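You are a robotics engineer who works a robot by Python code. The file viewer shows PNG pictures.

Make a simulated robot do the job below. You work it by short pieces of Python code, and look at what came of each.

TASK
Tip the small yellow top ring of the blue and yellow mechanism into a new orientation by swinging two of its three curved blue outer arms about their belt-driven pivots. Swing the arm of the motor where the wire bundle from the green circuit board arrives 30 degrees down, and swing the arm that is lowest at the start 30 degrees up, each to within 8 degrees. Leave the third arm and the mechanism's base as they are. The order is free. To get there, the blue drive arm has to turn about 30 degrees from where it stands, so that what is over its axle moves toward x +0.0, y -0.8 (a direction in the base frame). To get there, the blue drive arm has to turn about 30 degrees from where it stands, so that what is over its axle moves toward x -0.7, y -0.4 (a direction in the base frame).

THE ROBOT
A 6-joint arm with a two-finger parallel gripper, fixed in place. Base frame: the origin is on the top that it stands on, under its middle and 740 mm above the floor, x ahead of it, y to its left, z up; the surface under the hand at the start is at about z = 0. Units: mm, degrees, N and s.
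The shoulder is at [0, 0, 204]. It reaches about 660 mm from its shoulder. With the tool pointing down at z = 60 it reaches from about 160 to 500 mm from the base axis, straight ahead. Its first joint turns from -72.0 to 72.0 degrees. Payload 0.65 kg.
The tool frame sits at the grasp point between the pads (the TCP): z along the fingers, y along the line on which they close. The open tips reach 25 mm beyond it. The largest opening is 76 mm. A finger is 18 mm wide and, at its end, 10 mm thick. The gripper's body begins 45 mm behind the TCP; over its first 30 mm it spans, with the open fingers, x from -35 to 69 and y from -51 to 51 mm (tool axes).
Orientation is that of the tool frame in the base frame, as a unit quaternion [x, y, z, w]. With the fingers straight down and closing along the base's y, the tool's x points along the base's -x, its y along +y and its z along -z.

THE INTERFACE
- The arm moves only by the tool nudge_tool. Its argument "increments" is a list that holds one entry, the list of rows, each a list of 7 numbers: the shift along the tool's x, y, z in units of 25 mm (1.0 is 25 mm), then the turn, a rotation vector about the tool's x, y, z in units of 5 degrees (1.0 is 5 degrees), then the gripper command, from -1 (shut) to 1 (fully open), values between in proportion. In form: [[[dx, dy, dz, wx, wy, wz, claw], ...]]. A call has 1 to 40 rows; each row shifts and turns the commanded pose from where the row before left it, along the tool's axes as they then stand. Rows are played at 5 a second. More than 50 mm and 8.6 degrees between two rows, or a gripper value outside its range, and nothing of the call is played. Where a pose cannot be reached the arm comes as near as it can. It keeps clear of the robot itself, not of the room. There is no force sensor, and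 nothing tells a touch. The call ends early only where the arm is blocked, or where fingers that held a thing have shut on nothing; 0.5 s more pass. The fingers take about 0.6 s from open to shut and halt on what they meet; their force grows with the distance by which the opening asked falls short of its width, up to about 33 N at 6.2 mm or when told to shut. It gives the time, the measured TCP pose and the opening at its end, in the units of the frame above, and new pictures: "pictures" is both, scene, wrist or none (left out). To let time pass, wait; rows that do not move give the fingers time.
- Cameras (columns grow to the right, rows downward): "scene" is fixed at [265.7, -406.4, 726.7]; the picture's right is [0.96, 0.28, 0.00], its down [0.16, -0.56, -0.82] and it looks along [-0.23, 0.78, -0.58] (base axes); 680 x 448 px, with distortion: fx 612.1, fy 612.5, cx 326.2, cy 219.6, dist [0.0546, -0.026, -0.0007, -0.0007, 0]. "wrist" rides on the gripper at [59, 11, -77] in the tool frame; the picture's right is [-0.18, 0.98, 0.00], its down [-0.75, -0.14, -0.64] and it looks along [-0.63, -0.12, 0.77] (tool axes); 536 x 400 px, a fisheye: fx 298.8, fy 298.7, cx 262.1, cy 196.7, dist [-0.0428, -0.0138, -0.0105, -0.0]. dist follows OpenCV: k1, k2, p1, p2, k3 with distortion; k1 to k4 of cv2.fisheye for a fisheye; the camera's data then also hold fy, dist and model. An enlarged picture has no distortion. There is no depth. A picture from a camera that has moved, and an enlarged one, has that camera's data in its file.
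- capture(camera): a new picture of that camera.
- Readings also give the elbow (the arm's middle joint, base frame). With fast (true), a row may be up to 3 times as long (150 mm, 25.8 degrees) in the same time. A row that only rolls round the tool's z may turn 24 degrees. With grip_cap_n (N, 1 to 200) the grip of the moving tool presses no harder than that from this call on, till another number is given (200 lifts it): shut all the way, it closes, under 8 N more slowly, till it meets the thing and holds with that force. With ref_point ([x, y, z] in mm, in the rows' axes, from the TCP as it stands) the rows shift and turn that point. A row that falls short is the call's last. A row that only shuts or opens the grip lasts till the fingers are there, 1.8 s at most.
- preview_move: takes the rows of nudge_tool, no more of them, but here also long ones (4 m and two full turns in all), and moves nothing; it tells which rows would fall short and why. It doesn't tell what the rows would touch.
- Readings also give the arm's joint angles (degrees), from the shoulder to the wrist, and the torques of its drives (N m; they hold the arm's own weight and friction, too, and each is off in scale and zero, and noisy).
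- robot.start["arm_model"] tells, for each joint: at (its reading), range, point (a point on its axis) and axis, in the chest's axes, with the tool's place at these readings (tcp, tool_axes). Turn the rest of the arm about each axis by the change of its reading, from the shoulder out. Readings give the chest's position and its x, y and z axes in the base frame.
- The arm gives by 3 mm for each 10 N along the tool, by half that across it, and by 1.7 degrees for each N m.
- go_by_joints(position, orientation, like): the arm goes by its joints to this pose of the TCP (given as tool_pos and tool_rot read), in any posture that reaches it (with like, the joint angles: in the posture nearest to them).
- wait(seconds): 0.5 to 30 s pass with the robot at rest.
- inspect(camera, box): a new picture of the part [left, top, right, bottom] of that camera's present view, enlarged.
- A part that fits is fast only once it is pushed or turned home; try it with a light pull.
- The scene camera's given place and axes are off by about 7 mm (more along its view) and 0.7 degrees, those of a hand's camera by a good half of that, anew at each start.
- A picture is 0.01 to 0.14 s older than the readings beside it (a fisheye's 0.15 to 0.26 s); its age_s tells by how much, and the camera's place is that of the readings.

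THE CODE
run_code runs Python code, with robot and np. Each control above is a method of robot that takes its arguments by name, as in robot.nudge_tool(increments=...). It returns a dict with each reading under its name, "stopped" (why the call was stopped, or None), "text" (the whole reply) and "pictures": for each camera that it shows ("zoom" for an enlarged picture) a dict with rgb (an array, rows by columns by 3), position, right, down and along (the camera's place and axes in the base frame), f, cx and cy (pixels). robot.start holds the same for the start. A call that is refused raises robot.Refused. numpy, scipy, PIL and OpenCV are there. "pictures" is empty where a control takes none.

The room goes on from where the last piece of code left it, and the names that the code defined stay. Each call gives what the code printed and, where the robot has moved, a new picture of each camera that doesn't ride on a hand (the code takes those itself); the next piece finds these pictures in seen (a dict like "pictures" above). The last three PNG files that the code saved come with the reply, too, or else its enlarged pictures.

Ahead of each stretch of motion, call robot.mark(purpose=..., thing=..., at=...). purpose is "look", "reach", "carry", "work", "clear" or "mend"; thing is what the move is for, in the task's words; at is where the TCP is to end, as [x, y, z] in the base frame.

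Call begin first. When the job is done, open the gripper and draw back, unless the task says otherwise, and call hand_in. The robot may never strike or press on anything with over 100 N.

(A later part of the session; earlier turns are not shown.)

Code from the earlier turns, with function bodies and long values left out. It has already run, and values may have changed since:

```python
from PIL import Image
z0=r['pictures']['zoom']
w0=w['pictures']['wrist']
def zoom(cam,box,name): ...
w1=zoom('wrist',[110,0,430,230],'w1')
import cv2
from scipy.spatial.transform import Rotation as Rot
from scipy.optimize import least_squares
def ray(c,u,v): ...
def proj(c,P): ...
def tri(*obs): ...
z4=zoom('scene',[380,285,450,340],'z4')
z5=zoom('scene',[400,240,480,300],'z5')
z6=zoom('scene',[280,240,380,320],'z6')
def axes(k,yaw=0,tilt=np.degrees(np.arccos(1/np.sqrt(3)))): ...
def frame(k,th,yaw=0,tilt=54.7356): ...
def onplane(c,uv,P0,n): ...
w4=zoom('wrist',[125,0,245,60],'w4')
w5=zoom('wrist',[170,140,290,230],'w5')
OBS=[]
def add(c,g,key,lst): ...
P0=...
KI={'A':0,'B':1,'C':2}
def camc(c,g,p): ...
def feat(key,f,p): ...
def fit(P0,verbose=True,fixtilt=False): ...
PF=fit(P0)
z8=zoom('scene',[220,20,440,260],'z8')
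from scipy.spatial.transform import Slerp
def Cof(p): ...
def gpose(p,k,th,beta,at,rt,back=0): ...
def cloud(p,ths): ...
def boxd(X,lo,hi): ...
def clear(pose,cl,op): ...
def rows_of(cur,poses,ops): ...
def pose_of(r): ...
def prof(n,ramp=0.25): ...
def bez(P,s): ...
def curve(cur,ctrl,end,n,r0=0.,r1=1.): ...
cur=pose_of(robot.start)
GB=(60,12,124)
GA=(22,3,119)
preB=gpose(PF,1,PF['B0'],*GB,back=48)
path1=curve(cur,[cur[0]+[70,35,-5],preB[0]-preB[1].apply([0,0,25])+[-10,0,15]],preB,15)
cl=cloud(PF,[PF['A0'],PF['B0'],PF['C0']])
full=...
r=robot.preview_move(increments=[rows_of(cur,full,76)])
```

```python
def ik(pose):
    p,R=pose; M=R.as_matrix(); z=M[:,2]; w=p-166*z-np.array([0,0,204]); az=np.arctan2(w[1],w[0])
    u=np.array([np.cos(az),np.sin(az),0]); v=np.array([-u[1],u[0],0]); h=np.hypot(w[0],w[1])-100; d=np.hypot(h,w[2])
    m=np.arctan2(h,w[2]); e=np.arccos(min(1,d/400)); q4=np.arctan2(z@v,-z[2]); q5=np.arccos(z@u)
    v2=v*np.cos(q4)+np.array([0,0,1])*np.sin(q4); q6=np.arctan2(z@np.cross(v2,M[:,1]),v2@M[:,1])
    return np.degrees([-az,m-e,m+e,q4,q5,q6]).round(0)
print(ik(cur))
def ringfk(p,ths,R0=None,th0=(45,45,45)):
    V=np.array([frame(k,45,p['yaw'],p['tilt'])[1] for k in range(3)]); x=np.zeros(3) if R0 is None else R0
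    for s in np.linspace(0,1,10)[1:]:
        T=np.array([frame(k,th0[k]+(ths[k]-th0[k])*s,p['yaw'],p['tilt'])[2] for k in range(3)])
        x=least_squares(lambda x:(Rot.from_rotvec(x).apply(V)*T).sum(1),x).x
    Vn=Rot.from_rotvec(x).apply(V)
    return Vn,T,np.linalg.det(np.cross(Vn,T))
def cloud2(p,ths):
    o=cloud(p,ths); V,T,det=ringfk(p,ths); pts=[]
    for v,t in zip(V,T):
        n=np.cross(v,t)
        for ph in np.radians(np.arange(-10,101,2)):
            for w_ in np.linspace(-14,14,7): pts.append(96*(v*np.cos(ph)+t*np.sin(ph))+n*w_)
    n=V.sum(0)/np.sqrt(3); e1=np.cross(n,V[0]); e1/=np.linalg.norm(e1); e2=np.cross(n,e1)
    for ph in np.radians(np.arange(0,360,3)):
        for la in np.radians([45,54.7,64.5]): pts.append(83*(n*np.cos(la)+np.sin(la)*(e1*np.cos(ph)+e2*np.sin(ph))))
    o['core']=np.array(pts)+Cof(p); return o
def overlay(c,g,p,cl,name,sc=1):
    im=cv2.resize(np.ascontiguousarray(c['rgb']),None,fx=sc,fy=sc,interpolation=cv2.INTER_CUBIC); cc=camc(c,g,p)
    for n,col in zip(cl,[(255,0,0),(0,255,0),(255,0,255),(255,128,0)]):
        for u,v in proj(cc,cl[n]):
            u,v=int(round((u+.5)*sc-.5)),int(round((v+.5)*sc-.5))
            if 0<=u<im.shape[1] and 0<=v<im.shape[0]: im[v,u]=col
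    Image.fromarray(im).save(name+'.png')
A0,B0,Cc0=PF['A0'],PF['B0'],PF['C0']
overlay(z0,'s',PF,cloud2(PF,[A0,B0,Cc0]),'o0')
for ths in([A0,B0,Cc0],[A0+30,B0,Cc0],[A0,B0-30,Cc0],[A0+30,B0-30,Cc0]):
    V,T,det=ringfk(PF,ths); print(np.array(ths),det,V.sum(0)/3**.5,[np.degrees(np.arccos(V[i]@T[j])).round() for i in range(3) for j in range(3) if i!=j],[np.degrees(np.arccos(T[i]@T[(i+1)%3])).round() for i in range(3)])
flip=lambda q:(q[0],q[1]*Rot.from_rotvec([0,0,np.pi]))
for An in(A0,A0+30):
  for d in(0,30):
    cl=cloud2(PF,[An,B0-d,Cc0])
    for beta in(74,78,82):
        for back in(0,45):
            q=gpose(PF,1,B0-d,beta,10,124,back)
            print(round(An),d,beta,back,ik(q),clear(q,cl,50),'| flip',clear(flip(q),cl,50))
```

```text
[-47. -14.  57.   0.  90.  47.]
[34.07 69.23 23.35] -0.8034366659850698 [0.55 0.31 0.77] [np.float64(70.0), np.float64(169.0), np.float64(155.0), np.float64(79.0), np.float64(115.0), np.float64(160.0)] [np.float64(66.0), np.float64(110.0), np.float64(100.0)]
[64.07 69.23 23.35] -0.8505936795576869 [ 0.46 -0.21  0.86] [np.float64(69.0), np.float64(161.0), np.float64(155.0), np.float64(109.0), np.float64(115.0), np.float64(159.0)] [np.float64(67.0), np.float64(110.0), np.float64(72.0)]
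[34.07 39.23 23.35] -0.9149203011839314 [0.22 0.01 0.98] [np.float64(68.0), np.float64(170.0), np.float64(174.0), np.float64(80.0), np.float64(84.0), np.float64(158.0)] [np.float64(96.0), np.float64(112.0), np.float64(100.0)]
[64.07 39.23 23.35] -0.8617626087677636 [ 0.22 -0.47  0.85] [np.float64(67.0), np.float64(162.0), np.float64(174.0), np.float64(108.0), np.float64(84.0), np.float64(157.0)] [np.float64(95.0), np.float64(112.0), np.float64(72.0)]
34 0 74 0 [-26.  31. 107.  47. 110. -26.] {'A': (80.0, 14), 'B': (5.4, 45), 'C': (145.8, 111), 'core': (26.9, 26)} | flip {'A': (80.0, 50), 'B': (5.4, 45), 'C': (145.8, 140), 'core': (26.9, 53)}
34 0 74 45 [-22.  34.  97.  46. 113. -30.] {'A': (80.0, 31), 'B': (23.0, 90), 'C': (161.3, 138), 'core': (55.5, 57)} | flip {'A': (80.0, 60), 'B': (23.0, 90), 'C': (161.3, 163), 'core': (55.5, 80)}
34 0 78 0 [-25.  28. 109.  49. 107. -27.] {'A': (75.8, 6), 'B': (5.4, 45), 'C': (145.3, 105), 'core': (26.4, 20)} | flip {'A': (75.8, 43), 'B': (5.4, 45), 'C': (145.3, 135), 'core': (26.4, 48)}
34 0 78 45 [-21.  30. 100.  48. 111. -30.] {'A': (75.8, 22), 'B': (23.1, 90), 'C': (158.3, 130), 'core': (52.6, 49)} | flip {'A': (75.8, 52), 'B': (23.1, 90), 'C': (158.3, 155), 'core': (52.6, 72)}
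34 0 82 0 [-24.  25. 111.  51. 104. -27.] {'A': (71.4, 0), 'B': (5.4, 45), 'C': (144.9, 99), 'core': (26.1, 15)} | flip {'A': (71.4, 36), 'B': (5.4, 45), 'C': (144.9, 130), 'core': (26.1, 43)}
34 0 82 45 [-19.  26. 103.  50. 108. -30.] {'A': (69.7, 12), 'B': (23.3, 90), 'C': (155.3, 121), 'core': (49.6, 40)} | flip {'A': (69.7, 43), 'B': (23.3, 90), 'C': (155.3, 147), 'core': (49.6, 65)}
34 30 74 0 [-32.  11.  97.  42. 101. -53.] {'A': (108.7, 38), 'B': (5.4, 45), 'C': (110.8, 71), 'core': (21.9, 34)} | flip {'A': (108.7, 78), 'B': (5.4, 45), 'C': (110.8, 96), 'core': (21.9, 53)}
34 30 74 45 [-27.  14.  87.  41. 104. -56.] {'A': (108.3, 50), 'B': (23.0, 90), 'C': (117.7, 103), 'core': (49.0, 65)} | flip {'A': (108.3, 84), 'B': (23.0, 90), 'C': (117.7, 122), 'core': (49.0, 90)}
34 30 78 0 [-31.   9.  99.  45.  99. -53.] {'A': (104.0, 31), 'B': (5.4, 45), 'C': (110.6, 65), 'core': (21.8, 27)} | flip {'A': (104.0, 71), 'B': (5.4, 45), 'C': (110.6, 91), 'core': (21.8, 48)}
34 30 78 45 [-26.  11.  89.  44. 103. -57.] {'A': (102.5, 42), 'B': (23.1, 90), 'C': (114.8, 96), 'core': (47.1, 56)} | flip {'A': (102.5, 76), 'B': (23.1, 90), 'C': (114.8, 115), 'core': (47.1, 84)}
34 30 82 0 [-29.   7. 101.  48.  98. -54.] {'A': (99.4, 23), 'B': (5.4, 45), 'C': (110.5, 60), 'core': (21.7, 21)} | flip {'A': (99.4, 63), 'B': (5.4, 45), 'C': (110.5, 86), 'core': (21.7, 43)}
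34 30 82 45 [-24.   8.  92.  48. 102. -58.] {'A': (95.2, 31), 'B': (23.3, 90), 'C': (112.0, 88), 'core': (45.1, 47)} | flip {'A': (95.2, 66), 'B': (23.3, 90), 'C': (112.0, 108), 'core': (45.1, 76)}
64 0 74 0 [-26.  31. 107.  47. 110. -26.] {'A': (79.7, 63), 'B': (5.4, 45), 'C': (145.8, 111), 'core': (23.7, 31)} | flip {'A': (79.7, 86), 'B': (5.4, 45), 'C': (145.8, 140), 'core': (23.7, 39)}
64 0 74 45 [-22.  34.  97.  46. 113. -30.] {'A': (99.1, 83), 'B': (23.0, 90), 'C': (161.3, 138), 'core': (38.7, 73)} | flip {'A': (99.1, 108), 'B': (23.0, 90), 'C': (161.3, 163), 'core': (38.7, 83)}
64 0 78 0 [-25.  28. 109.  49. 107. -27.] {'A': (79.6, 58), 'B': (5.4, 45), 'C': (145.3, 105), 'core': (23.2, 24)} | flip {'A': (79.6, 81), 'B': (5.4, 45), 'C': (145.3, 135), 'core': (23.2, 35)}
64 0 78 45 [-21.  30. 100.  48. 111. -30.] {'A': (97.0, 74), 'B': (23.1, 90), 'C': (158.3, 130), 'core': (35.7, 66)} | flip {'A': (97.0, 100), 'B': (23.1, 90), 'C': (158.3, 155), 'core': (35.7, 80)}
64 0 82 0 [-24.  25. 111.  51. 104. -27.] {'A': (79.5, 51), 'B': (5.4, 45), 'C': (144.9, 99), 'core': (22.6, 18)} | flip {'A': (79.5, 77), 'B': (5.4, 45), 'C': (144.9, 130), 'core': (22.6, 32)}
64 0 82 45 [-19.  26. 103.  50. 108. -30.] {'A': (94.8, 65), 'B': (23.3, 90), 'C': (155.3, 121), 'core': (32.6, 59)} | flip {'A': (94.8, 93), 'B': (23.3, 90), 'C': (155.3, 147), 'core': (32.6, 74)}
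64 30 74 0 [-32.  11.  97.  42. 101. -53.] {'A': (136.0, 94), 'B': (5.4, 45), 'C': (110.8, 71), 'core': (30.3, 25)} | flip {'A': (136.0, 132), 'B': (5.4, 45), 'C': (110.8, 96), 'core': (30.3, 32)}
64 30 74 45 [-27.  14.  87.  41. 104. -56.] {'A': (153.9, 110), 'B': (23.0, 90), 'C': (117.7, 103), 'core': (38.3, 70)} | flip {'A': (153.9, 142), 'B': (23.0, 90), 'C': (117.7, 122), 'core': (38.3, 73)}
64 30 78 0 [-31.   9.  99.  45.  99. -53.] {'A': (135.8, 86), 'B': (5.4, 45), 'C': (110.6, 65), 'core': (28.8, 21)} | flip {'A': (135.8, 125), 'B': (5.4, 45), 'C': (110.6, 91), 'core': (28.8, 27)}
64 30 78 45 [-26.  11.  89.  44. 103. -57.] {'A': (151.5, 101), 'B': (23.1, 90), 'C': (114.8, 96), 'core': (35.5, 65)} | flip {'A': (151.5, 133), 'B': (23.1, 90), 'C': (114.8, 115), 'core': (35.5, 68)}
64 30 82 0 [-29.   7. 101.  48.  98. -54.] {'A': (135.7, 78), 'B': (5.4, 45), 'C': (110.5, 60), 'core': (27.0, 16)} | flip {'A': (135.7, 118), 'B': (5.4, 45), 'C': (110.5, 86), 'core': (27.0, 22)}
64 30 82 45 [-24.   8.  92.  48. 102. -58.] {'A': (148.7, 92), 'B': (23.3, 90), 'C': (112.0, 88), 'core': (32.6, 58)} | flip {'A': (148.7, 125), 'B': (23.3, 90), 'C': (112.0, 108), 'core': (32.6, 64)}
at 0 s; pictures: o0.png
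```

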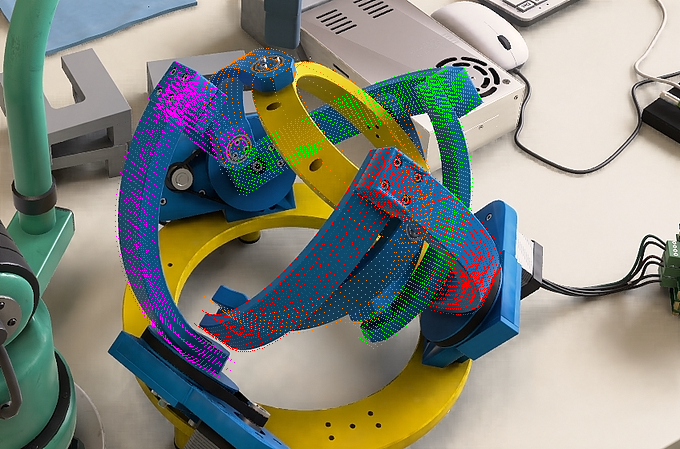

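```python
GA=(28,4,119.5); GB=(76,11,124)
preA=gpose(PF,0,A0,*GA,back=42)
print(preA[0],np.degrees((cur[1].inv()*preA[1]).magnitude()))
path1=curve(cur,[cur[0]+[35,-40,0],preA[0]-preA[1].apply([0,0,25])],preA,9)
cl=cloud2(PF,[A0,B0,Cc0])
for q in path1: print(q[0],ik(q),clear(q,cl,70))
relA=gpose(PF,0,A0+30,*GA); preB=gpose(PF,1,B0,*GB,back=45)
print(relA[0],ik(relA),preB[0],np.degrees((relA[1].inv()*preB[1]).magnitude()))
path2=curve(relA,[relA[0]-relA[1].apply([0,0,75]),np.array([255,30,310]),preB[0]-preB[1].apply([0,0,55])],preB,18,0.12,0.95)
cl=cloud2(PF,[A0+30,B0,Cc0])
for q in path2: print(q[0],ik(q),clear(q,cl,54))
full=path1+[gpose(PF,0,A0+d,*GA) for d in(0,10,20,30)]+path2+[gpose(PF,1,B0-d,*GB) for d in(0,10,20,30)]+[gpose(PF,1,B0-30,*GB,back=90)]
r=robot.preview_move(increments=[rows_of(cur,full,54)]); print(r)
```

```text
[225.45  75.13 302.05] 33.18350053581631
[153.39 157.87 340.45] [-45. -14.  57.   1.  89.  46.] {'A': (71.4, 119), 'B': (123.3, 178), 'C': (64.2, 108), 'core': (56.0, 125)}
[164.02 145.27 339.65] [-39. -16.  57.   4.  88.  41.] {'A': (62.7, 114), 'B': (122.7, 181), 'C': (73.1, 108), 'core': (56.9, 126)}
[179.68 126.05 336.87] [-29. -17.  58.   8.  88.  33.] {'A': (52.1, 109), 'B': (125.0, 186), 'C': (88.4, 109), 'core': (64.0, 129)}
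[194.63 107.36 332.29] [-19. -17.  60.  13.  88.  26.] {'A': (45.6, 107), 'B': (130.6, 194), 'C': (99.0, 114), 'core': (75.0, 132)}
[207.67  91.24 326.16] [-11. -17.  63.  17.  90.  20.] {'A': (43.1, 105), 'B': (137.7, 202), 'C': (109.3, 120), 'core': (78.0, 135)}
[217.79  79.45 318.72] [ -5. -16.  67.  21.  92.  16.] {'A': (40.0, 103), 'B': (142.8, 207), 'C': (118.6, 125), 'core': (80.3, 139)}
[223.95  73.78 310.33] [ -1. -16.  72.  26.  94.  14.] {'A': (35.3, 99), 'B': (143.6, 209), 'C': (124.1, 127), 'core': (80.0, 139)}
[225.47  74.15 304.17] [  1. -16.  74.  28.  94.  14.] {'A': (32.0, 95), 'B': (141.1, 207), 'C': (124.8, 125), 'core': (77.5, 135)}
[225.45  75.13 302.05] [  2. -17.  75.  29.  95.  15.] {'A': (31.0, 93), 'B': (139.6, 206), 'C': (124.4, 123), 'core': (75.1, 133)}
[193.41  46.07 220.39] [ 27. -28. 108.  53. 105.  14.] [276.81 228.98 239.06] 84.38806556808916
[193.15  44.11 221.85] [ 27. -28. 108.  53. 105.  14.] {'A': (7.9, 53), 'B': (121.7, 189), 'C': (82.7, 76), 'core': (28.1, 93)}
[192.76  38.8  226.2 ] [ 29. -28. 107.  52. 106.  13.] {'A': (12.7, 60), 'B': (128.4, 196), 'C': (85.3, 82), 'core': (34.8, 100)}
[193.29  31.67 233.38] [ 30. -27. 105.  52. 108.  12.] {'A': (10.6, 70), 'B': (138.1, 206), 'C': (90.6, 92), 'core': (44.2, 110)}
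[196.21  25.33 243.06] [ 31. -25. 103.  52. 109.  10.] {'A': (12.0, 80), 'B': (148.7, 216), 'C': (99.1, 103), 'core': (54.0, 121)}
[202.87  23.3  254.14] [ 30. -20. 102.  52. 112.   5.] {'A': (20.0, 89), 'B': (156.7, 223), 'C': (110.9, 121), 'core': (61.7, 131)}
[212.39  27.77 263.89] [ 27. -15. 102.  52. 114.   1.] {'A': (23.7, 92), 'B': (160.3, 225), 'C': (122.2, 134), 'core': (63.8, 134)}
[223.75  38.44 271.54] [ 22. -10. 101.  52. 115.  -3.] {'A': (22.4, 90), 'B': (160.0, 223), 'C': (129.0, 143), 'core': (61.0, 131)}
[236.12  54.62 276.8 ] [ 17.  -5. 100.  53. 115.  -6.] {'A': (19.8, 84), 'B': (157.5, 218), 'C': (129.6, 149), 'core': (54.7, 124)}
[248.65  75.43 279.49] [ 11.   0.  99.  53. 114.  -9.] {'A': (28.5, 75), 'B': (145.6, 212), 'C': (131.0, 149), 'core': (50.0, 114)}
[260.52  99.75 279.55] [  5.   6.  99.  53. 113. -12.] {'A': (45.6, 65), 'B': (128.1, 197), 'C': (134.2, 148), 'core': (52.6, 103)}
[270.93 126.27 277.04] [ -1.  11.  98.  52. 113. -15.] {'A': (62.7, 60), 'B': (109.6, 179), 'C': (139.6, 148), 'core': (57.7, 91)}
[279.09 153.46 272.13] [ -7.  17.  98.  51. 112. -18.] {'A': (79.1, 60), 'B': (89.8, 159), 'C': (146.3, 146), 'core': (54.3, 85)}
[284.24 179.56 265.14] [-12.  23.  97.  50. 112. -22.] {'A': (91.9, 68), 'B': (70.5, 139), 'C': (152.9, 145), 'core': (53.2, 83)}
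[285.64 202.03 256.74] [-16.  28.  97.  49. 112. -26.] {'A': (99.0, 76), 'B': (51.5, 120), 'C': (157.8, 143), 'core': (44.4, 85)}
[283.75 216.6  249.23] [-19.  31.  96.  47. 113. -29.] {'A': (100.6, 81), 'B': (38.1, 106), 'C': (159.3, 141), 'core': (41.1, 81)}
[280.55 224.5  243.61] [-21.  32.  97.  47. 113. -30.] {'A': (99.1, 81), 'B': (29.5, 96), 'C': (159.4, 138), 'core': (39.6, 76)}
[277.84 228.03 240.19] [-21.  32.  98.  47. 112. -30.] {'A': (97.1, 79), 'B': (24.7, 91), 'C': (159.5, 135), 'core': (38.1, 71)}
[276.81 228.98 239.06] [-21.  32.  99.  47. 112. -30.] {'A': (96.4, 78), 'B': (23.2, 89), 'C': (159.3, 134), 'core': (37.3, 69)}
{'stopped': None, 'text': 'every row is in reach', 'every row is in reach': '', 'pictures': {}}
at 0 s; pictures: scene
```

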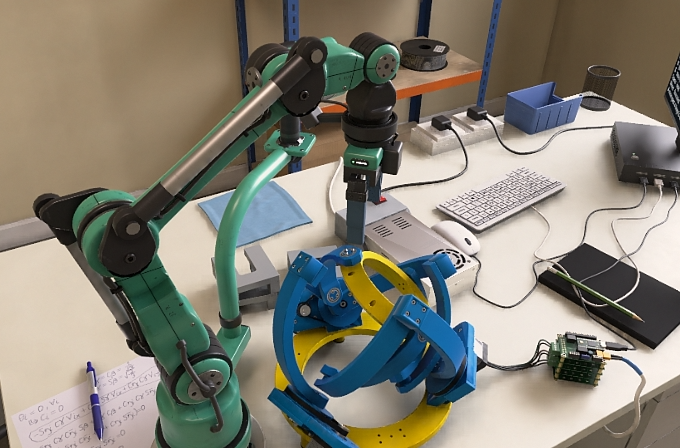

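```python
gA=gpose(PF,0,A0,*GA)
robot.mark(purpose="reach",thing="blue outer arm of the motor where the wire bundle arrives",at=[float(v) for v in gA[0]])
r=robot.nudge_tool(increments=[rows_of(cur,path1,54)])
print(r['text']); last=r
robot.capture(camera='wrist')
wa=robot.capture(camera='wrist')['pictures']['wrist']
Image.fromarray(wa['rgb']).resize((1072,800),Image.BICUBIC).save('wa.png')
cc=camc(wa,'w',PF)
for k in('A0','B0','C0'):
    print(k,proj(cc,[feat(k,('s',i,j),PF) for i in(-1,1) for j in(-1,1)]).tolist(),proj(cc,feat(k,('ax',),PF)),proj(cc,feat(k,('d',),PF)))
```

```text
t: 2.2
tool_pos: [225.8, 74.4, 302.1]
tool_rot: [0.127, 0.958, 0.248, -0.067]
grip_width: 54.0
joint angles: [1.7, -16.6, 0.0, 75.4, 29.5, 94.5, 14.6]
joint torques: [-0.92, -1.89, 0.11, -3.44, 0.23, 0.06, 0.04]
elbow: [-56.3, 2.9, 393.6]
joints allow a turn about the tool's z of: [150.0, -180.0]
chest position: [-0.4, 0.6, 204.1]
chest axes: [[1.0, 0.0, 0.0], [0.0, 1.0, 0.0], [0.0, 0.0, 1.0]]
A0 [[277.2632300853658, 106.14944363642292], [280.95224055735434, 124.88048449515624], [244.48164832833947, 111.74254199399172], [250.8895875815936, 129.80943729784508]] [[270.04  86.33]] [[148.4   19.32]]
B0 [[400.1637542960392, 43.53510207086697], [396.5577906387657, 33.593472389275234], [391.43784732232274, 53.75558063225429], [388.3742649797067, 43.605923063486784]] [[262.84 -51.33]] [[228.22  60.  ]]
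C0 [[202.27790492927724, -115.39838052982583], [174.13258879833097, -107.66328754865856], [207.89133328917347, -119.81135808431151], [181.5652951510108, -113.22804294881524]] [[122.36  19.56]] [[253.23 -63.37]]
at 2 s; pictures: scene, wa.png
```

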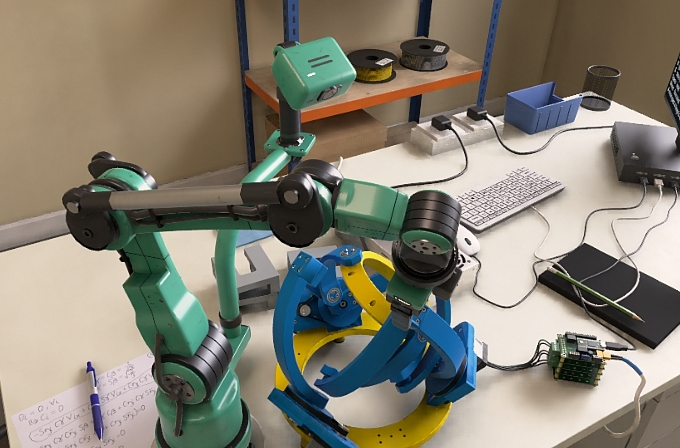

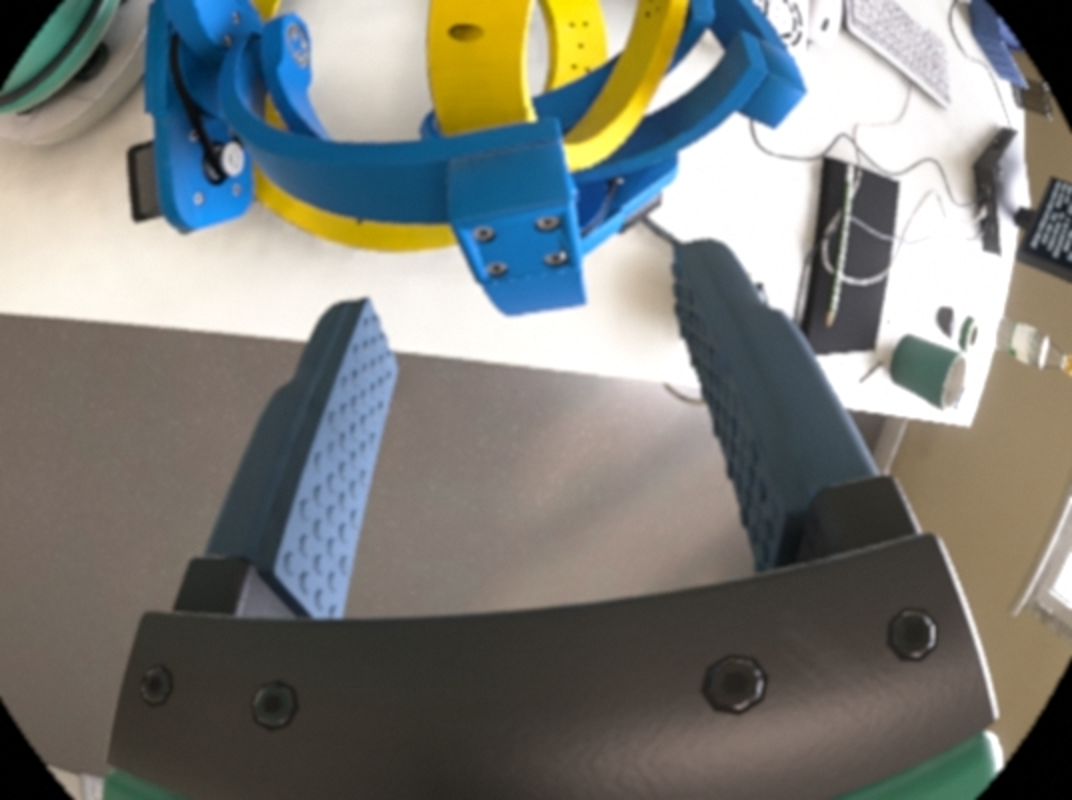

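```python
wa1=zoom('wrist',[200,45,320,165],'wa1')
wa2=zoom('wrist',[320,0,420,80],'wa2')
wa3=zoom('wrist',[70,0,180,110],'wa3')
for c,k in((wa1,'A0'),(wa2,'B0')):
    cc=camc(c,'w',PF)
    for f in 'soij':
        print(k,f,{(i,j):proj(cc,feat(k,(f,i,j),PF))[0].round().tolist() for i in(-1,1) for j in(-1,1)})
cc=camc(wa3,'w',PF); print(proj(cc,feat('A0',('d',),PF)),proj(cc,feat('C0',('ax',),PF)))
print(repr(wa1['right'].tolist()),wa1['position'])
```

```text
wa1 {'position': array([178.2,  59. , 384.6]), 'right': array([0.45, 0.79, 0.42]), 'down': array([ 0.72, -0.6 ,  0.35]), 'along': array([ 0.52,  0.14, -0.84]), 'f': 1141.5, 'cx': 277.0, 'cy': 657.7, 'age_s': 0.168} (536, 536, 3)
wa2 {'position': array([178.2,  59. , 384.6]), 'right': array([0.45, 0.79, 0.42]), 'down': array([ 0.72, -0.6 ,  0.35]), 'along': array([ 0.52,  0.14, -0.84]), 'f': 961.6, 'cx': -201.6, 'cy': 930.0, 'age_s': 0.168} (536, 536, 3)
wa3 {'position': array([178.2,  59. , 384.6]), 'right': array([0.45, 0.79, 0.42]), 'down': array([ 0.72, -0.6 ,  0.35]), 'along': array([ 0.52,  0.14, -0.84]), 'f': 701.2, 'cx': 738.0, 'cy': 752.6, 'age_s': 0.168} (536, 536, 3)
A0 s {(-1, -1): [337.0, 299.0], (-1, 1): [351.0, 377.0], (1, -1): [207.0, 322.0], (1, 1): [233.0, 397.0]}
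A0 o {(-1, -1): [387.0, 250.0], (-1, 1): [403.0, 395.0], (1, -1): [140.0, 295.0], (1, 1): [197.0, 430.0]}
A0 i {(-1, -1): [365.0, 111.0], (-1, 1): [384.0, 272.0], (1, -1): [133.0, 157.0], (1, 1): [188.0, 308.0]}
A0 j {(-1, -1): [356.0, 54.0], (-1, 1): [376.0, 221.0], (1, -1): [130.0, 101.0], (1, 1): [184.0, 257.0]}
B0 s {(-1, -1): [350.0, 317.0], (-1, 1): [344.0, 268.0], (1, -1): [299.0, 377.0], (1, 1): [294.0, 329.0]}
B0 o {(-1, -1): [376.0, 311.0], (-1, 1): [362.0, 221.0], (1, -1): [281.0, 419.0], (1, 1): [272.0, 334.0]}
B0 i {(-1, -1): [292.0, 280.0], (-1, 1): [282.0, 189.0], (1, -1): [204.0, 393.0], (1, 1): [199.0, 307.0]}
B0 j {(-1, -1): [254.0, 266.0], (-1, 1): [245.0, 175.0], (1, -1): [170.0, 381.0], (1, 1): [165.0, 295.0]}
[[402.48 228.98]] [[307.08 206.17]]
[0.4494, 0.7902, 0.4166] [178.2  59.  384.6]
at 2 s; pictures: wa1.png, wa2.png, wa3.png
```

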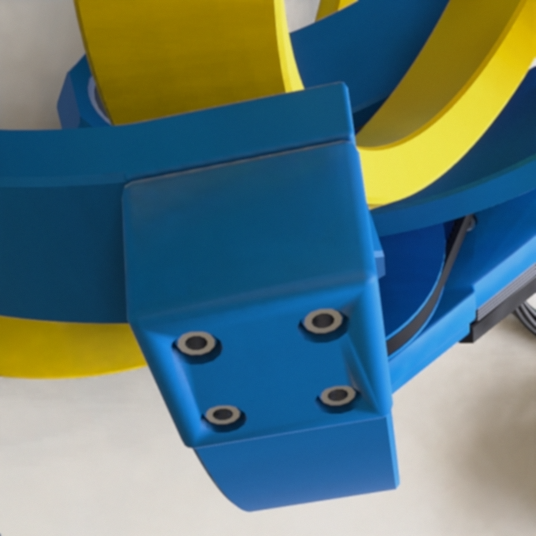

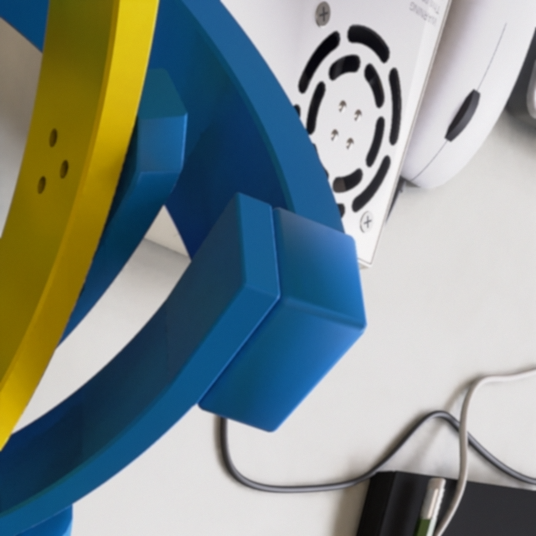

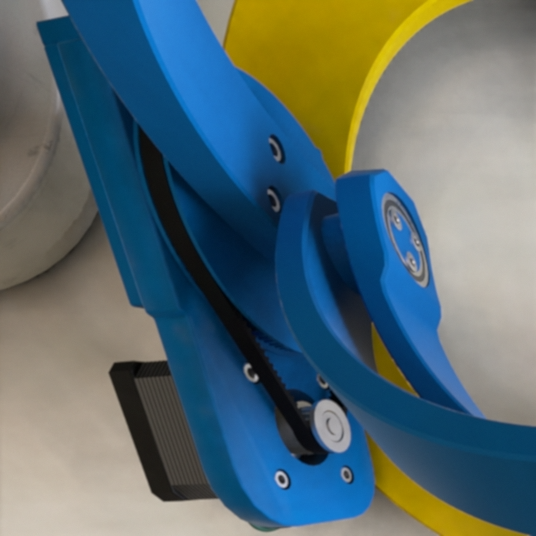

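```python
add(wa1,'w','A0',[(('s',-1,-1),(323,320)),(('s',-1,1),(337,395)),(('s',1,-1),(196,343)),(('s',1,1),(222,414)),
 (('o',-1,-1),(376,272)),(('o',-1,1),(391,414)),(('o',1,-1),(128,318)),(('o',1,1),(186,447)),(('i',-1,-1),(355,138)),(('i',1,-1),(122,183)),(('j',-1,-1),(346,82))])
add(wa2,'w','B0',[(('o',-1,-1),(367,326)),(('o',-1,1),(353,236)),(('o',1,-1),(273,433)),(('i',-1,-1),(280,297)),(('i',-1,1),(272,206)),(('i',1,-1),(197,405)),(('j',-1,-1),(245,284)),(('j',-1,1),(237,192))])
add(wa3,'w','A0',[(('d',),(405,241))])
PF1=fit(PF,verbose=True,fixtilt=True)
cur=pose_of(last)
wf1=zoom('wrist',[120,130,230,240],'wf1'); wf2=zoom('wrist',[310,100,420,210],'wf2')
for c,sg in((wf1,-1),(wf2,1)):
    for nm,cc in(('raw',c),('fit',camc(c,'w',PF1))):
        print(nm,sg,[proj(cc,cur[0]+cur[1].apply([x,sg*27,z]))[0].round().tolist() for x,z in((9,25),(-9,25),(9,0),(-9,0))])
sa=zoom('scene',[370,260,470,350],'sa')
```

```text
s A0 ('s', -1, -1) [-0.07  0.09]
s A0 ('s', -1, 1) [ 0.08 -0.01]
s A0 ('s', 1, -1) [ 0.06 -0.  ]
s A0 ('s', 1, 1) [0.04 0.04]
s A0 ('o', -1, -1) [-0.21  0.14]
s A0 ('o', -1, 1) [ 0.   -0.35]
s A0 ('o', 1, 1) [-0.06 -0.34]
s A0 ('o', 1, -1) [-0.24  0.25]
s A0 ('i', 1, -1) [-0.12  0.06]
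s A0 ('i', -1, -1) [-0.04  0.01]
s A0 ('i', 1, 1) [ 0.11 -0.27]
s A0 ('j', -1, -1) [-0.12 -0.08]
w A0 ('o', 1, -1) [-0.04 -0.75]
w A0 ('o', -1, -1) [ 0.2  -0.47]
w A0 ('o', -1, 1) [-0.02 -0.66]
w A0 ('i', 1, -1) [-0.25 -0.59]
w A0 ('i', -1, -1) [-0.44  0.02]
w A0 ('i', -1, 1) [-0.23  0.39]
w A0 ('j', -1, -1) [0.05 0.36]
w A0 ('j', -1, 1) [-0.07  0.46]
s C0 ('s', 1, -1) [ 0.06 -0.17]
s C0 ('s', -1, -1) [-0.13  0.19]
s C0 ('s', 1, 1) [ 0.1  -0.27]
s C0 ('s', -1, 1) [-0.    0.11]
s C0 ('o', 1, -1) [-0.45  0.21]
s C0 ('o', -1, -1) [-0.23 -0.11]
s C0 ('o', -1, 1) [-0.03 -0.4 ]
s C0 ('o', 1, 1) [-0.26 -0.43]
s C0 ('i', -1, -1) [0.26 0.5 ]
s C0 ('i', -1, 1) [0.13 0.13]
s C0 ('j', -1, -1) [-0.03 -0.19]
s C0 ('j', -1, 1) [0.19 0.21]
w C0 ('s', 1, -1) [-0.1   0.19]
w C0 ('s', 1, 1) [ 0.66 -0.16]
w C0 ('s', -1, 1) [0.04 0.2 ]
w C0 ('s', -1, -1) [-0.15  0.02]
w C0 ('o', -1, -1) [-0.16 -0.57]
w C0 ('o', -1, 1) [-0.13 -0.68]
w C0 ('i', -1, -1) [0.21 0.22]
w C0 ('i', 1, -1) [-0.03 -0.48]
w C0 ('j', -1, -1) [-0.23  0.06]
s B0 ('o', -1, -1) [-0.02  0.1 ]
s B0 ('o', 1, -1) [-0.02 -0.04]
s B0 ('i', 1, -1) [-0.17 -0.07]
s B0 ('i', -1, -1) [ 0.44 -0.4 ]
s B0 ('i', -1, 1) [-0.28  0.08]
s B0 ('o', -1, 1) [0.1  0.19]
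s B0 ('j', -1, -1) [ 0.27 -0.26]
s B0 ('j', -1, 1) [-0.24  0.06]
s B0 ('ax',) [0.06 0.08]
w C0 ('ax',) [-0.03  0.  ]
s C0 ('d',) [-0.03  0.01]
w A0 ('d',) [0.69 0.14]
w A0 ('s', -1, -1) [0.05 0.05]
w A0 ('s', -1, 1) [0.19 0.05]
w A0 ('s', 1, -1) [-0.   -0.01]
w A0 ('s', 1, 1) [0.1  0.11]
w A0 ('o', -1, -1) [-0.4   0.21]
w A0 ('o', -1, 1) [-0.04 -0.05]
w A0 ('o', 1, -1) [ 0.13 -0.02]
w A0 ('o', 1, 1) [0.11 0.06]
w A0 ('i', -1, -1) [-0.33 -0.32]
w A0 ('i', 1, -1) [ 0.16 -0.34]
w A0 ('j', -1, -1) [-0.21 -0.28]
w B0 ('o', -1, -1) [-0.26  0.28]
w B0 ('o', -1, 1) [-0.07  0.3 ]
w B0 ('o', 1, -1) [-0.24 -0.32]
w B0 ('i', -1, -1) [ 0.64 -0.26]
w B0 ('i', -1, 1) [ 0.22 -0.1 ]
w B0 ('i', 1, -1) [-0.2   0.42]
w B0 ('j', -1, -1) [-0.1  -0.52]
w B0 ('j', -1, 1) [-0.09 -0.14]
w A0 ('d',) [-0.36 -0.03]
{'cx': (158.73, 2.6), 'cy': (173.12, 1.35), 'cz': (161.02, 1.34), 'yaw': (3.11, 0.24), 'tilt': (54.74, 0.01), 'Ro': (136.07, 0.72), 'Rs': (136.19, 0.71), 'Ri': (115.32, 0.61), 'Rj': (106.24, 0.59), 'hw': (14.09, 0.15), 'ht': (14.15, 0.13), 'hs': (7.73, 0.07), 'a0': (0.11, 0.28), 'dax': (123.68, 0.97), 'Rd': (86.73, 0.79), 'phd': (89.95, 0.21), 'A0': (34.24, 0.17), 'B0': (69.34, 0.23), 'C0': (23.36, 0.18), 's0': (-0.45, 2.84), 's1': (-5.56, 2.16), 's2': (-20.92, 3.96), 's3': (0.04, 0.12), 's4': (0.47, 0.2), 's5': (-0.15, 0.16), 'w0': (1.28, 1.62), 'w1': (1.44, 1.33), 'w2': (-0.36, 2.71), 'w3': (-0.05, 0.14), 'w4': (-0.19, 0.12), 'w5': (-0.03, 0.22)} 22.248451288950143
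wf1 {'position': array([178.2,  59. , 384.6]), 'right': array([0.45, 0.79, 0.42]), 'down': array([ 0.72, -0.6 ,  0.35]), 'along': array([ 0.52,  0.14, -0.84]), 'f': 1260.6, 'cx': 672.1, 'cy': 324.6, 'age_s': 0.168} (536, 536, 3)
wf2 {'position': array([178.2,  59. , 384.6]), 'right': array([0.45, 0.79, 0.42]), 'down': array([ 0.72, -0.6 ,  0.35]), 'along': array([ 0.52,  0.14, -0.84]), 'f': 1158.6, 'cx': -188.2, 'cy': 460.5, 'age_s': 0.168} (536, 536, 3)
raw -1 [[348.0, 75.0], [411.0, 235.0], [283.0, 239.0], [365.0, 411.0]]
fit -1 [[339.0, 58.0], [404.0, 219.0], [272.0, 219.0], [355.0, 392.0]]
raw 1 [[72.0, 133.0], [80.0, 298.0], [130.0, 274.0], [133.0, 454.0]]
fit 1 [[62.0, 117.0], [71.0, 283.0], [116.0, 255.0], [121.0, 436.0]]
sa {'position': array([ 265.7, -406.4,  726.7]), 'right': array([0.96, 0.28, 0.  ]), 'down': array([ 0.16, -0.56, -0.82]), 'along': array([-0.23,  0.78, -0.58]), 'f': 3064.3, 'cx': -128.4, 'cy': -201.9, 'age_s': 0.038} (449, 680, 3)
at 2 s; pictures: wf1.png, wf2.png, sa.png
```

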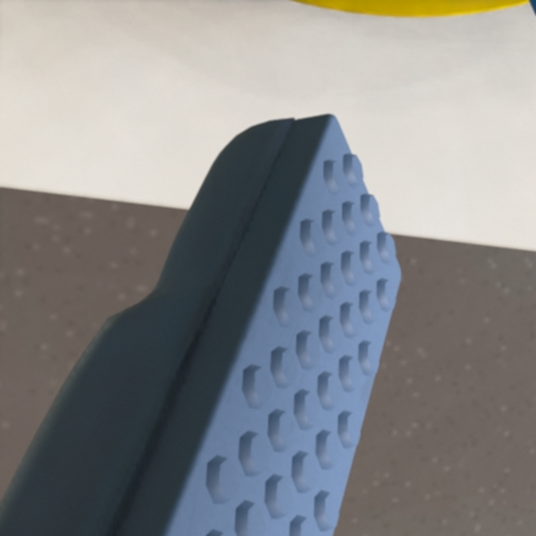

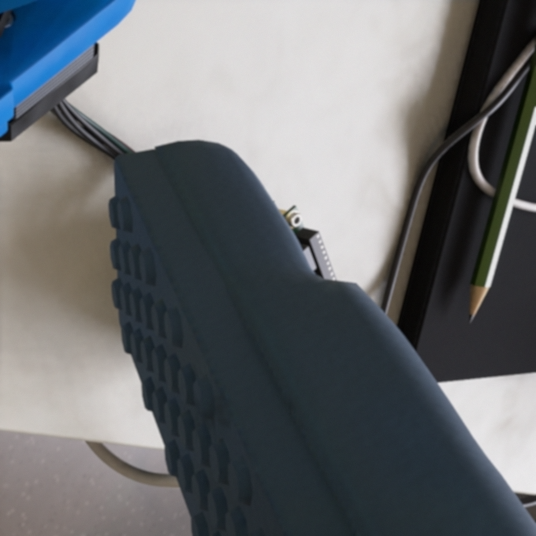

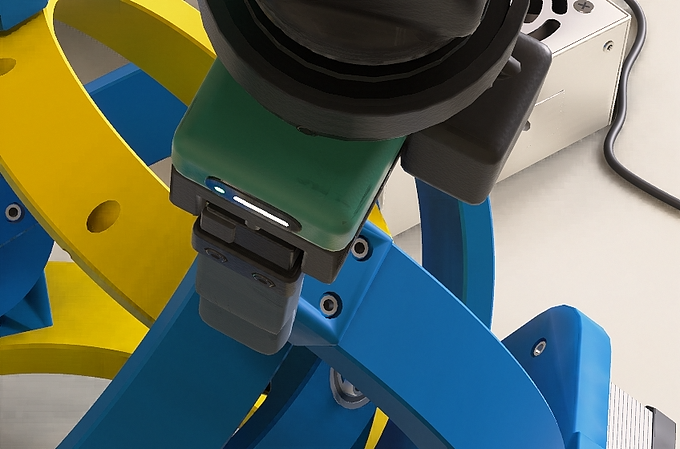

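```python
t1=zoom('scene',[440,220,680,448],'t1')
t2=zoom('wrist',[360,0,470,190],'t2')
t3=zoom('scene',[420,215,510,300],'t3')
```

```text
t1 {'position': array([ 265.7, -406.4,  726.7]), 'right': array([0.96, 0.28, 0.  ]), 'down': array([ 0.16, -0.56, -0.82]), 'along': array([-0.23,  0.78, -0.58]), 'f': 1215.4, 'cx': -16.8, 'cy': -0.9, 'age_s': 0.038} (449, 680, 3)
t2 {'position': array([178.2,  59. , 384.6]), 'right': array([0.45, 0.79, 0.42]), 'down': array([ 0.72, -0.6 ,  0.35]), 'along': array([ 0.52,  0.14, -0.84]), 'f': 472.2, 'cx': -102.0, 'cy': 546.9, 'age_s': 0.168} (536, 536, 3)
t3 {'position': array([ 265.7, -406.4,  726.7]), 'right': array([0.96, 0.28, 0.  ]), 'down': array([ 0.16, -0.56, -0.82]), 'along': array([-0.23,  0.78, -0.58]), 'f': 3243.9, 'cx': -393.3, 'cy': 24.0, 'age_s': 0.038} (449, 680, 3)
at 2 s; pictures: t1.png, t2.png, t3.png
```

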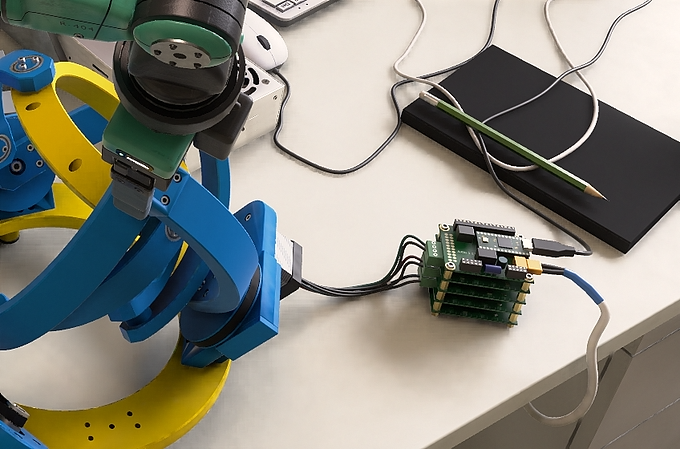

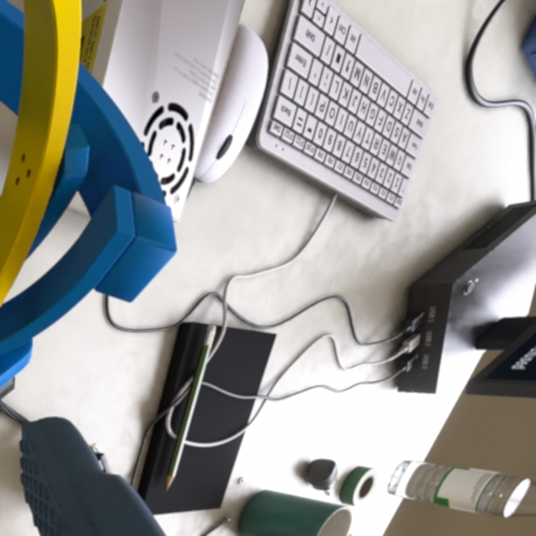

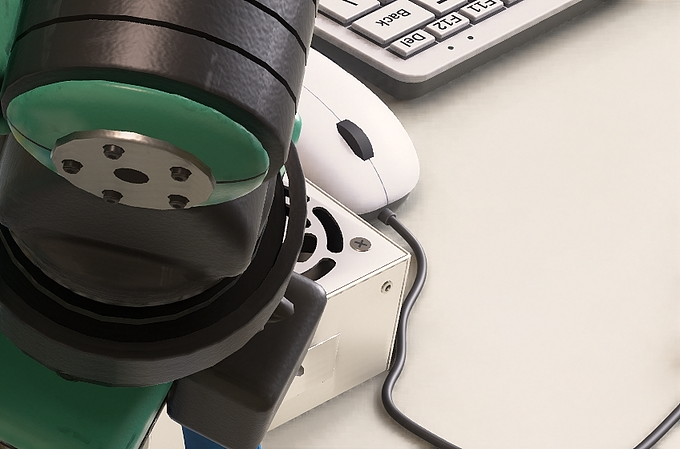

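```python
POSES=[pose_of(robot.start),pose_of(last)]; CAMPOS=[w0['position'],wa['position']]
def pidx(c): return int(np.argmin([np.linalg.norm(np.array(c['position'])-q) for q in CAMPOS]))
def posec(i,p):
    d=np.array([p['q%d_%d'%(i,j)] for j in range(6)]); dR=Rot.from_rotvec(np.radians(d[3:]))
    return POSES[i][0]+d[:3],dR*POSES[i][1],dR
def camc(c,g,p):
    c=dict(c); M=np.array([c['right'],c['down'],c['along']]).T; pos=np.array(c['position'],float)
    if g=='w':
        i=pidx(c)
        if 'q%d_0'%i in p and np.linalg.norm(pos-CAMPOS[i])<2:
            q,_,dR=posec(i,p); pos=q+dR.apply(pos-POSES[i][0]); M=dR.as_matrix()@M
    c['position']=pos+M@np.array([p[g+str(i)] for i in range(3)])
    M=M@Rot.from_rotvec(np.radians([p[g+str(i)] for i in range(3,6)])).as_matrix()
    c['right'],c['down'],c['along']=M.T
    c['f']=c['f']*(1+p.get(g+'f',0)/100)
    return c
FREE={'pen':[(t1,'s',(607,199)),(wf2,'w',(471,322))],'scr':[(t3,'s',(360,244)),(wa2,'w',(367,221))],'nb':[(t1,'s',(492,44)),(t2,'w',(276,334))]}
EDGE=[(t1,'s',(425,448)),(t1,'s',(679,298)),(wa,'w',(200,175.5)),(wa,'w',(330,190)),(wf1,'w',(0,186)),(wf1,'w',(535,250)),(w1,'w',(0,250)),(w1,'w',(435,487))]
DISC=[(0,z8,(445,85)),(1,t3,(131,176))]; LED=[(0,z8,(383,265)),(1,sa,(219,190))]
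FING=[(wf1,9,-1,(331,114)),(wf1,-9,-1,(401,268)),(wf2,9,1,(114,157)),(wf2,-9,1,(120,320))]
P2=dict(PF1); P2.update(sf=0,wf=0,L=35,l0=10,l1=-45,l2=-60,yf=28,zf=24,xf=9,e0=-60,e1=0,zt=0)
for i in range(2):
    for j in range(6): P2['q%d_%d'%(i,j)]=0.
for n,o in FREE.items():
    X,e=tri(*[(camc(c,g,PF1),uv) for c,g,uv in o]); print(n,X,e)
    for j in range(3): P2[n+str(j)]=X[j]
for pp in(PF,PF1): print([onplane(camc(c,g,pp),uv,np.zeros(3),np.array([0,0,1.]))[:2].round(1).tolist() for c,g,uv in EDGE])
def fit2(P0,verbose=False):
    keys=list(P0)
    def res(x,full=False):
        p=dict(zip(keys,x)); R=[]; cache={}
        def cc_(c,g):
            if id(c) not in cache: cache[id(c)]=camc(c,g,p)
            return cache[id(c)]
        def err(c,g,X,uv,s,nm=None):
            cc=cc_(c,g); e=(proj(cc,X)[0]-uv)/c['f']*np.linalg.norm(X-cc['position']); R.extend(e/s)
            if full and (nm or np.abs(e).max()>0.7): print(nm,g,uv,e)
        for c,g,key,f,uv in OBS: err(c,g,feat(key,f,p),uv,0.25 if f[0] in('s','ax','d') else 0.6)
        for n,o in FREE.items():
            for c,g,uv in o: err(c,g,np.array([p[n+str(j)] for j in range(3)]),uv,0.8,n)
        for i,c,uv in DISC:
            q,Rq,_=posec(i,p); z=Rq.apply([0,0,1]); w=q-166*z; u=np.array([w[0],w[1],0]); v=np.cross(u,z); v/=np.linalg.norm(v)
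            err(c,'s',w-v*p['L'],uv,1.2,'disc')
        for i,c,uv in LED:
            q,Rq,_=posec(i,p); err(c,'s',q+Rq.apply([p['l0'],p['l1'],p['l2']]),uv,0.5,'led')
        q,Rq,_=posec(1,p)
        for c,x_,sg,uv in FING: err(c,'w',q+Rq.apply([x_/9*p['xf'],sg*p['yf'],p['zf']]),uv,0.4,'fing')
        for c,g,uv in EDGE:
            X=onplane(cc_(c,g),uv,np.array([0,0,p['zt']]),np.array([0,0,1.])); e=X[1]-p['e0']-p['e1']*X[0]/100; R.append(e/2)
            if full: print('edge',X,e)
        R+=[p['s0']/4,p['s1']/4,p['s2']/8]+[p['s%d'%i]/0.45 for i in(3,4,5)]
        R+=[p['w0']/2.3,p['w1']/2.3,p['w2']/4]+[p['w%d'%i]/0.3 for i in(3,4,5)]
        R+=[p['yaw']/3,(p['tilt']-54.7356)/0.01,p['a0']/1,p['sf']/0.4,p['wf']/0.4,(p['yf']-28)/1.,(p['zf']-24.5)/1.5,(p['xf']-9)/.5,p['zt']/2,(p['l1']+45)/30]
        R+=[p[k]/(0.5 if int(k[-1])<3 else 0.15) for k in keys if k[0]=='q']
        return np.array(R)
    s=least_squares(res,[P0[k] for k in keys],loss='soft_l1',x_scale='jac',max_nfev=40)
    sd=np.sqrt(np.diag(np.linalg.inv(s.jac.T@s.jac)))
    if verbose: res(s.x,True)
    print({k:(round(float(v),2),round(float(e),2)) for k,v,e in zip(keys,s.x,sd)},s.cost)
    return dict(zip(keys,s.x))
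PF2=fit2(P2,True)
for pp in(PF,PF1,PF2): print(feat('A0',('o',0,0),pp),feat('B0',('o',0,0),pp),cur[1].inv().apply(feat('A0',('o',0,0),pp)-cur[0]))
```

```text
pen [571.56 434.21  19.45] [0.3, 0.3]
scr [280.44 472.6   48.51] [0.6, 0.6]
nb [490.98 642.01  12.99] [0.2, 0.2]
[[420.0, 163.9], [609.7, 358.6], [330.1, 66.7], [490.3, 232.3], [250.2, -14.9], [361.5, 98.2], [144.6, -124.3], [683.3, 429.3]]
[[427.3, 157.2], [620.7, 354.7], [331.4, 66.2], [492.6, 232.8], [250.8, -16.2], [363.0, 97.9], [144.1, -125.8], [686.4, 430.8]]
None w (241, 408) [ 0.12 -0.72]
None w (280, 297) [ 0.73 -0.24]
pen s (607, 199) [ 0. -0.]
pen w (471, 322) [-0. -0.]
scr s (360, 244) [ 0.14 -0.55]
scr w (367, 221) [-0.33  0.  ]
nb s (492, 44) [ 0.   -0.04]
nb w (276, 334) [-0.02  0.  ]
disc s (445, 85) [0.23 1.84]
disc s (131, 176) [ 0.18 -0.53]
led s (383, 265) [0.64 0.04]
led s (219, 190) [-0.56 -0.12]
fing w (331, 114) [ 0.14 -0.32]
fing w (401, 268) [-0.26  0.02]
fing w (114, 157) [0.11 0.04]
fing w (120, 320) [-0.1   0.17]
edge [419.3  159.48  -0.56] -1.366211747038676
edge [608.03 352.11  -0.56] -0.552072365617164
edge [326.83  67.95  -0.56] 1.0776170101373168
edge [484.6  231.23  -0.56] 4.015974264847046
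edge [247.93 -12.79  -0.56] 0.5257791551213131
edge [357.86  99.04  -0.56] 0.6254266419723535
edge [ 145.28 -119.69   -0.56] -2.052877138549462
edge [682.05 427.07  -0.56] -0.8109665874280836
{'cx': (157.75, 1.06), 'cy': (171.42, 0.64), 'cz': (160.15, 1.47), 'yaw': (3.22, 0.25), 'tilt': (54.74, 0.01), 'Ro': (131.85, 0.83), 'Rs': (131.97, 0.82), 'Ri': (111.75, 0.73), 'Rj': (102.95, 0.7), 'hw': (13.63, 0.15), 'ht': (13.69, 0.13), 'hs': (7.47, 0.07), 'a0': (-0.01, 0.27), 'dax': (118.42, 1.04), 'Rd': (83.62, 0.71), 'phd': (89.83, 0.21), 'A0': (34.23, 0.19), 'B0': (69.49, 0.24), 'C0': (23.46, 0.19), 's0': (-0.2, 2.04), 's1': (-1.16, 1.72), 's2': (4.3, 4.81), 's3': (-0.04, 0.12), 's4': (0.49, 0.18), 's5': (-0.17, 0.15), 'w0': (-0.97, 0.39), 'w1': (-3.69, 0.81), 'w2': (6.58, 1.9), 'w3': (-0.1, 0.19), 'w4': (-0.12, 0.17), 'w5': (0.04, 0.19), 'sf': (-0.03, 0.38), 'wf': (0.03, 0.34), 'L': (21.28, 1.65), 'l0': (7.19, 1.06), 'l1': (-39.45, 0.98), 'l2': (-73.82, 1.89), 'yf': (27.89, 0.53), 'zf': (24.46, 1.24), 'xf': (8.55, 0.27), 'e0': (-265.28, 3.94), 'e1': (101.63, 0.98), 'zt': (-0.56, 1.82), 'q0_0': (0.4, 0.59), 'q0_1': (0.14, 0.48), 'q0_2': (-0.33, 0.55), 'q0_3': (0.13, 0.16), 'q0_4': (-0.23, 0.18), 'q0_5': (0.01, 0.13), 'q1_0': (-0.39, 0.57), 'q1_1': (-0.16, 0.48), 'q1_2': (0.38, 0.56), 'q1_3': (-0.12, 0.16), 'q1_4': (0.1, 0.15), 'q1_5': (0.08, 0.14), 'pen0': (558.7, 2.96), 'pen1': (425.7, 3.3), 'pen2': (21.42, 2.76), 'scr0': (276.02, 2.0), 'scr1': (463.67, 5.54), 'scr2': (49.23, 4.47), 'nb0': (480.74, 3.2), 'nb1': (628.34, 5.47), 'nb2': (14.35, 3.39)} 26.36422314925114
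[224.09 101.16 254.79] [245.5  261.79 203.69] [-1.79  0.45 54.35]
[227.82 100.19 252.8 ] [250.19 265.96 200.14] [-5.95 -0.25 55.36]
[224.74 100.89 249.16] [246.45 261.38 197.88] [-3.55 -2.18 59.06]
at 2 s; pictures: none, as the robot has not moved
```

```python
GA=(28,4,121)
gA=gpose(PF2,0,PF2['A0'],*GA)
cur=pose_of(last)
print(gA[0],cur[1].inv().apply(gA[0]-cur[0]),np.degrees((cur[1].inv()*gA[1]).as_rotvec()))
robot.mark(purpose="reach",thing="blue outer arm of the motor where the wire bundle arrives",at=[float(v) for v in gA[0]])
r=robot.nudge_tool(increments=[rows_of(cur,curve(cur,[],gA,5),54)])
print(r['text']); last=r
wb=robot.capture(camera='wrist')['pictures']['wrist']
Image.fromarray(wb['rgb']).resize((1072,800),Image.BICUBIC).save('wb.png')
wb1=zoom('wrist',[175,90,355,270],'wb1')
wb2=zoom('wrist',[340,20,450,130],'wb2')
for c,k in((wb1,'A0'),(wb2,'B0')):
    cc=camc(c,'w',PF2)
    for f in 'soij':
        print(k,f,{(i,j):proj(cc,feat(k,(f,i,j),PF2))[0].round().tolist() for i in(-1,1) for j in(-1,1)})
```

```text
[224.14  94.53 261.19] [-2.01 -2.2  45.53] [-0.09  0.06  0.07]
t: 3.6
tool_pos: [223.0, 96.6, 260.6]
tool_rot: [0.126, 0.958, 0.248, -0.067]
grip_width: 54.0
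joint angles: [-3.3, -19.0, 0.0, 86.4, 29.7, 92.1, 18.9]
joint torques: [0.34, -2.0, 0.09, -3.42, 0.26, 0.06, -0.01]
elbow: [-65.0, -5.2, 393.5]
joints allow a turn about the tool's z of: [150.0, -190.0]
chest position: [-0.4, 0.6, 204.1]
chest axes: [[1.0, 0.0, 0.0], [0.0, 1.0, 0.0], [0.0, 0.0, 1.0]]
wb1 {'position': array([175.6,  79. , 345.3]), 'right': array([0.45, 0.79, 0.42]), 'down': array([ 0.72, -0.59,  0.35]), 'along': array([ 0.52,  0.15, -0.84]), 'f': 813.8, 'cx': 258.5, 'cy': 320.8, 'age_s': 0.18} (536, 536, 3)
wb2 {'position': array([175.6,  79. , 345.3]), 'right': array([0.45, 0.79, 0.42]), 'down': array([ 0.72, -0.59,  0.35]), 'along': array([ 0.52,  0.15, -0.84]), 'f': 808.2, 'cx': -221.0, 'cy': 718.2, 'age_s': 0.18} (536, 536, 3)
A0 s {(-1, -1): [315.0, 226.0], (-1, 1): [326.0, 278.0], (1, -1): [191.0, 245.0], (1, 1): [217.0, 294.0]}
A0 o {(-1, -1): [366.0, 190.0], (-1, 1): [374.0, 289.0], (1, -1): [124.0, 228.0], (1, 1): [184.0, 316.0]}
A0 i {(-1, -1): [343.0, 44.0], (-1, 1): [355.0, 167.0], (1, -1): [121.0, 84.0], (1, 1): [177.0, 195.0]}
A0 j {(-1, -1): [334.0, -13.0], (-1, 1): [348.0, 118.0], (1, -1): [119.0, 27.0], (1, 1): [175.0, 147.0]}
B0 s {(-1, -1): [334.0, 243.0], (-1, 1): [324.0, 193.0], (1, -1): [276.0, 299.0], (1, 1): [269.0, 251.0]}
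B0 o {(-1, -1): [365.0, 239.0], (-1, 1): [346.0, 146.0], (1, -1): [257.0, 339.0], (1, 1): [245.0, 254.0]}
B0 i {(-1, -1): [282.0, 208.0], (-1, 1): [267.0, 114.0], (1, -1): [183.0, 315.0], (1, 1): [174.0, 228.0]}
B0 j {(-1, -1): [245.0, 193.0], (-1, 1): [231.0, 100.0], (1, -1): [149.0, 304.0], (1, 1): [142.0, 217.0]}
at 4 s; pictures: scene, wb.png, wb1.png, wb2.png
```

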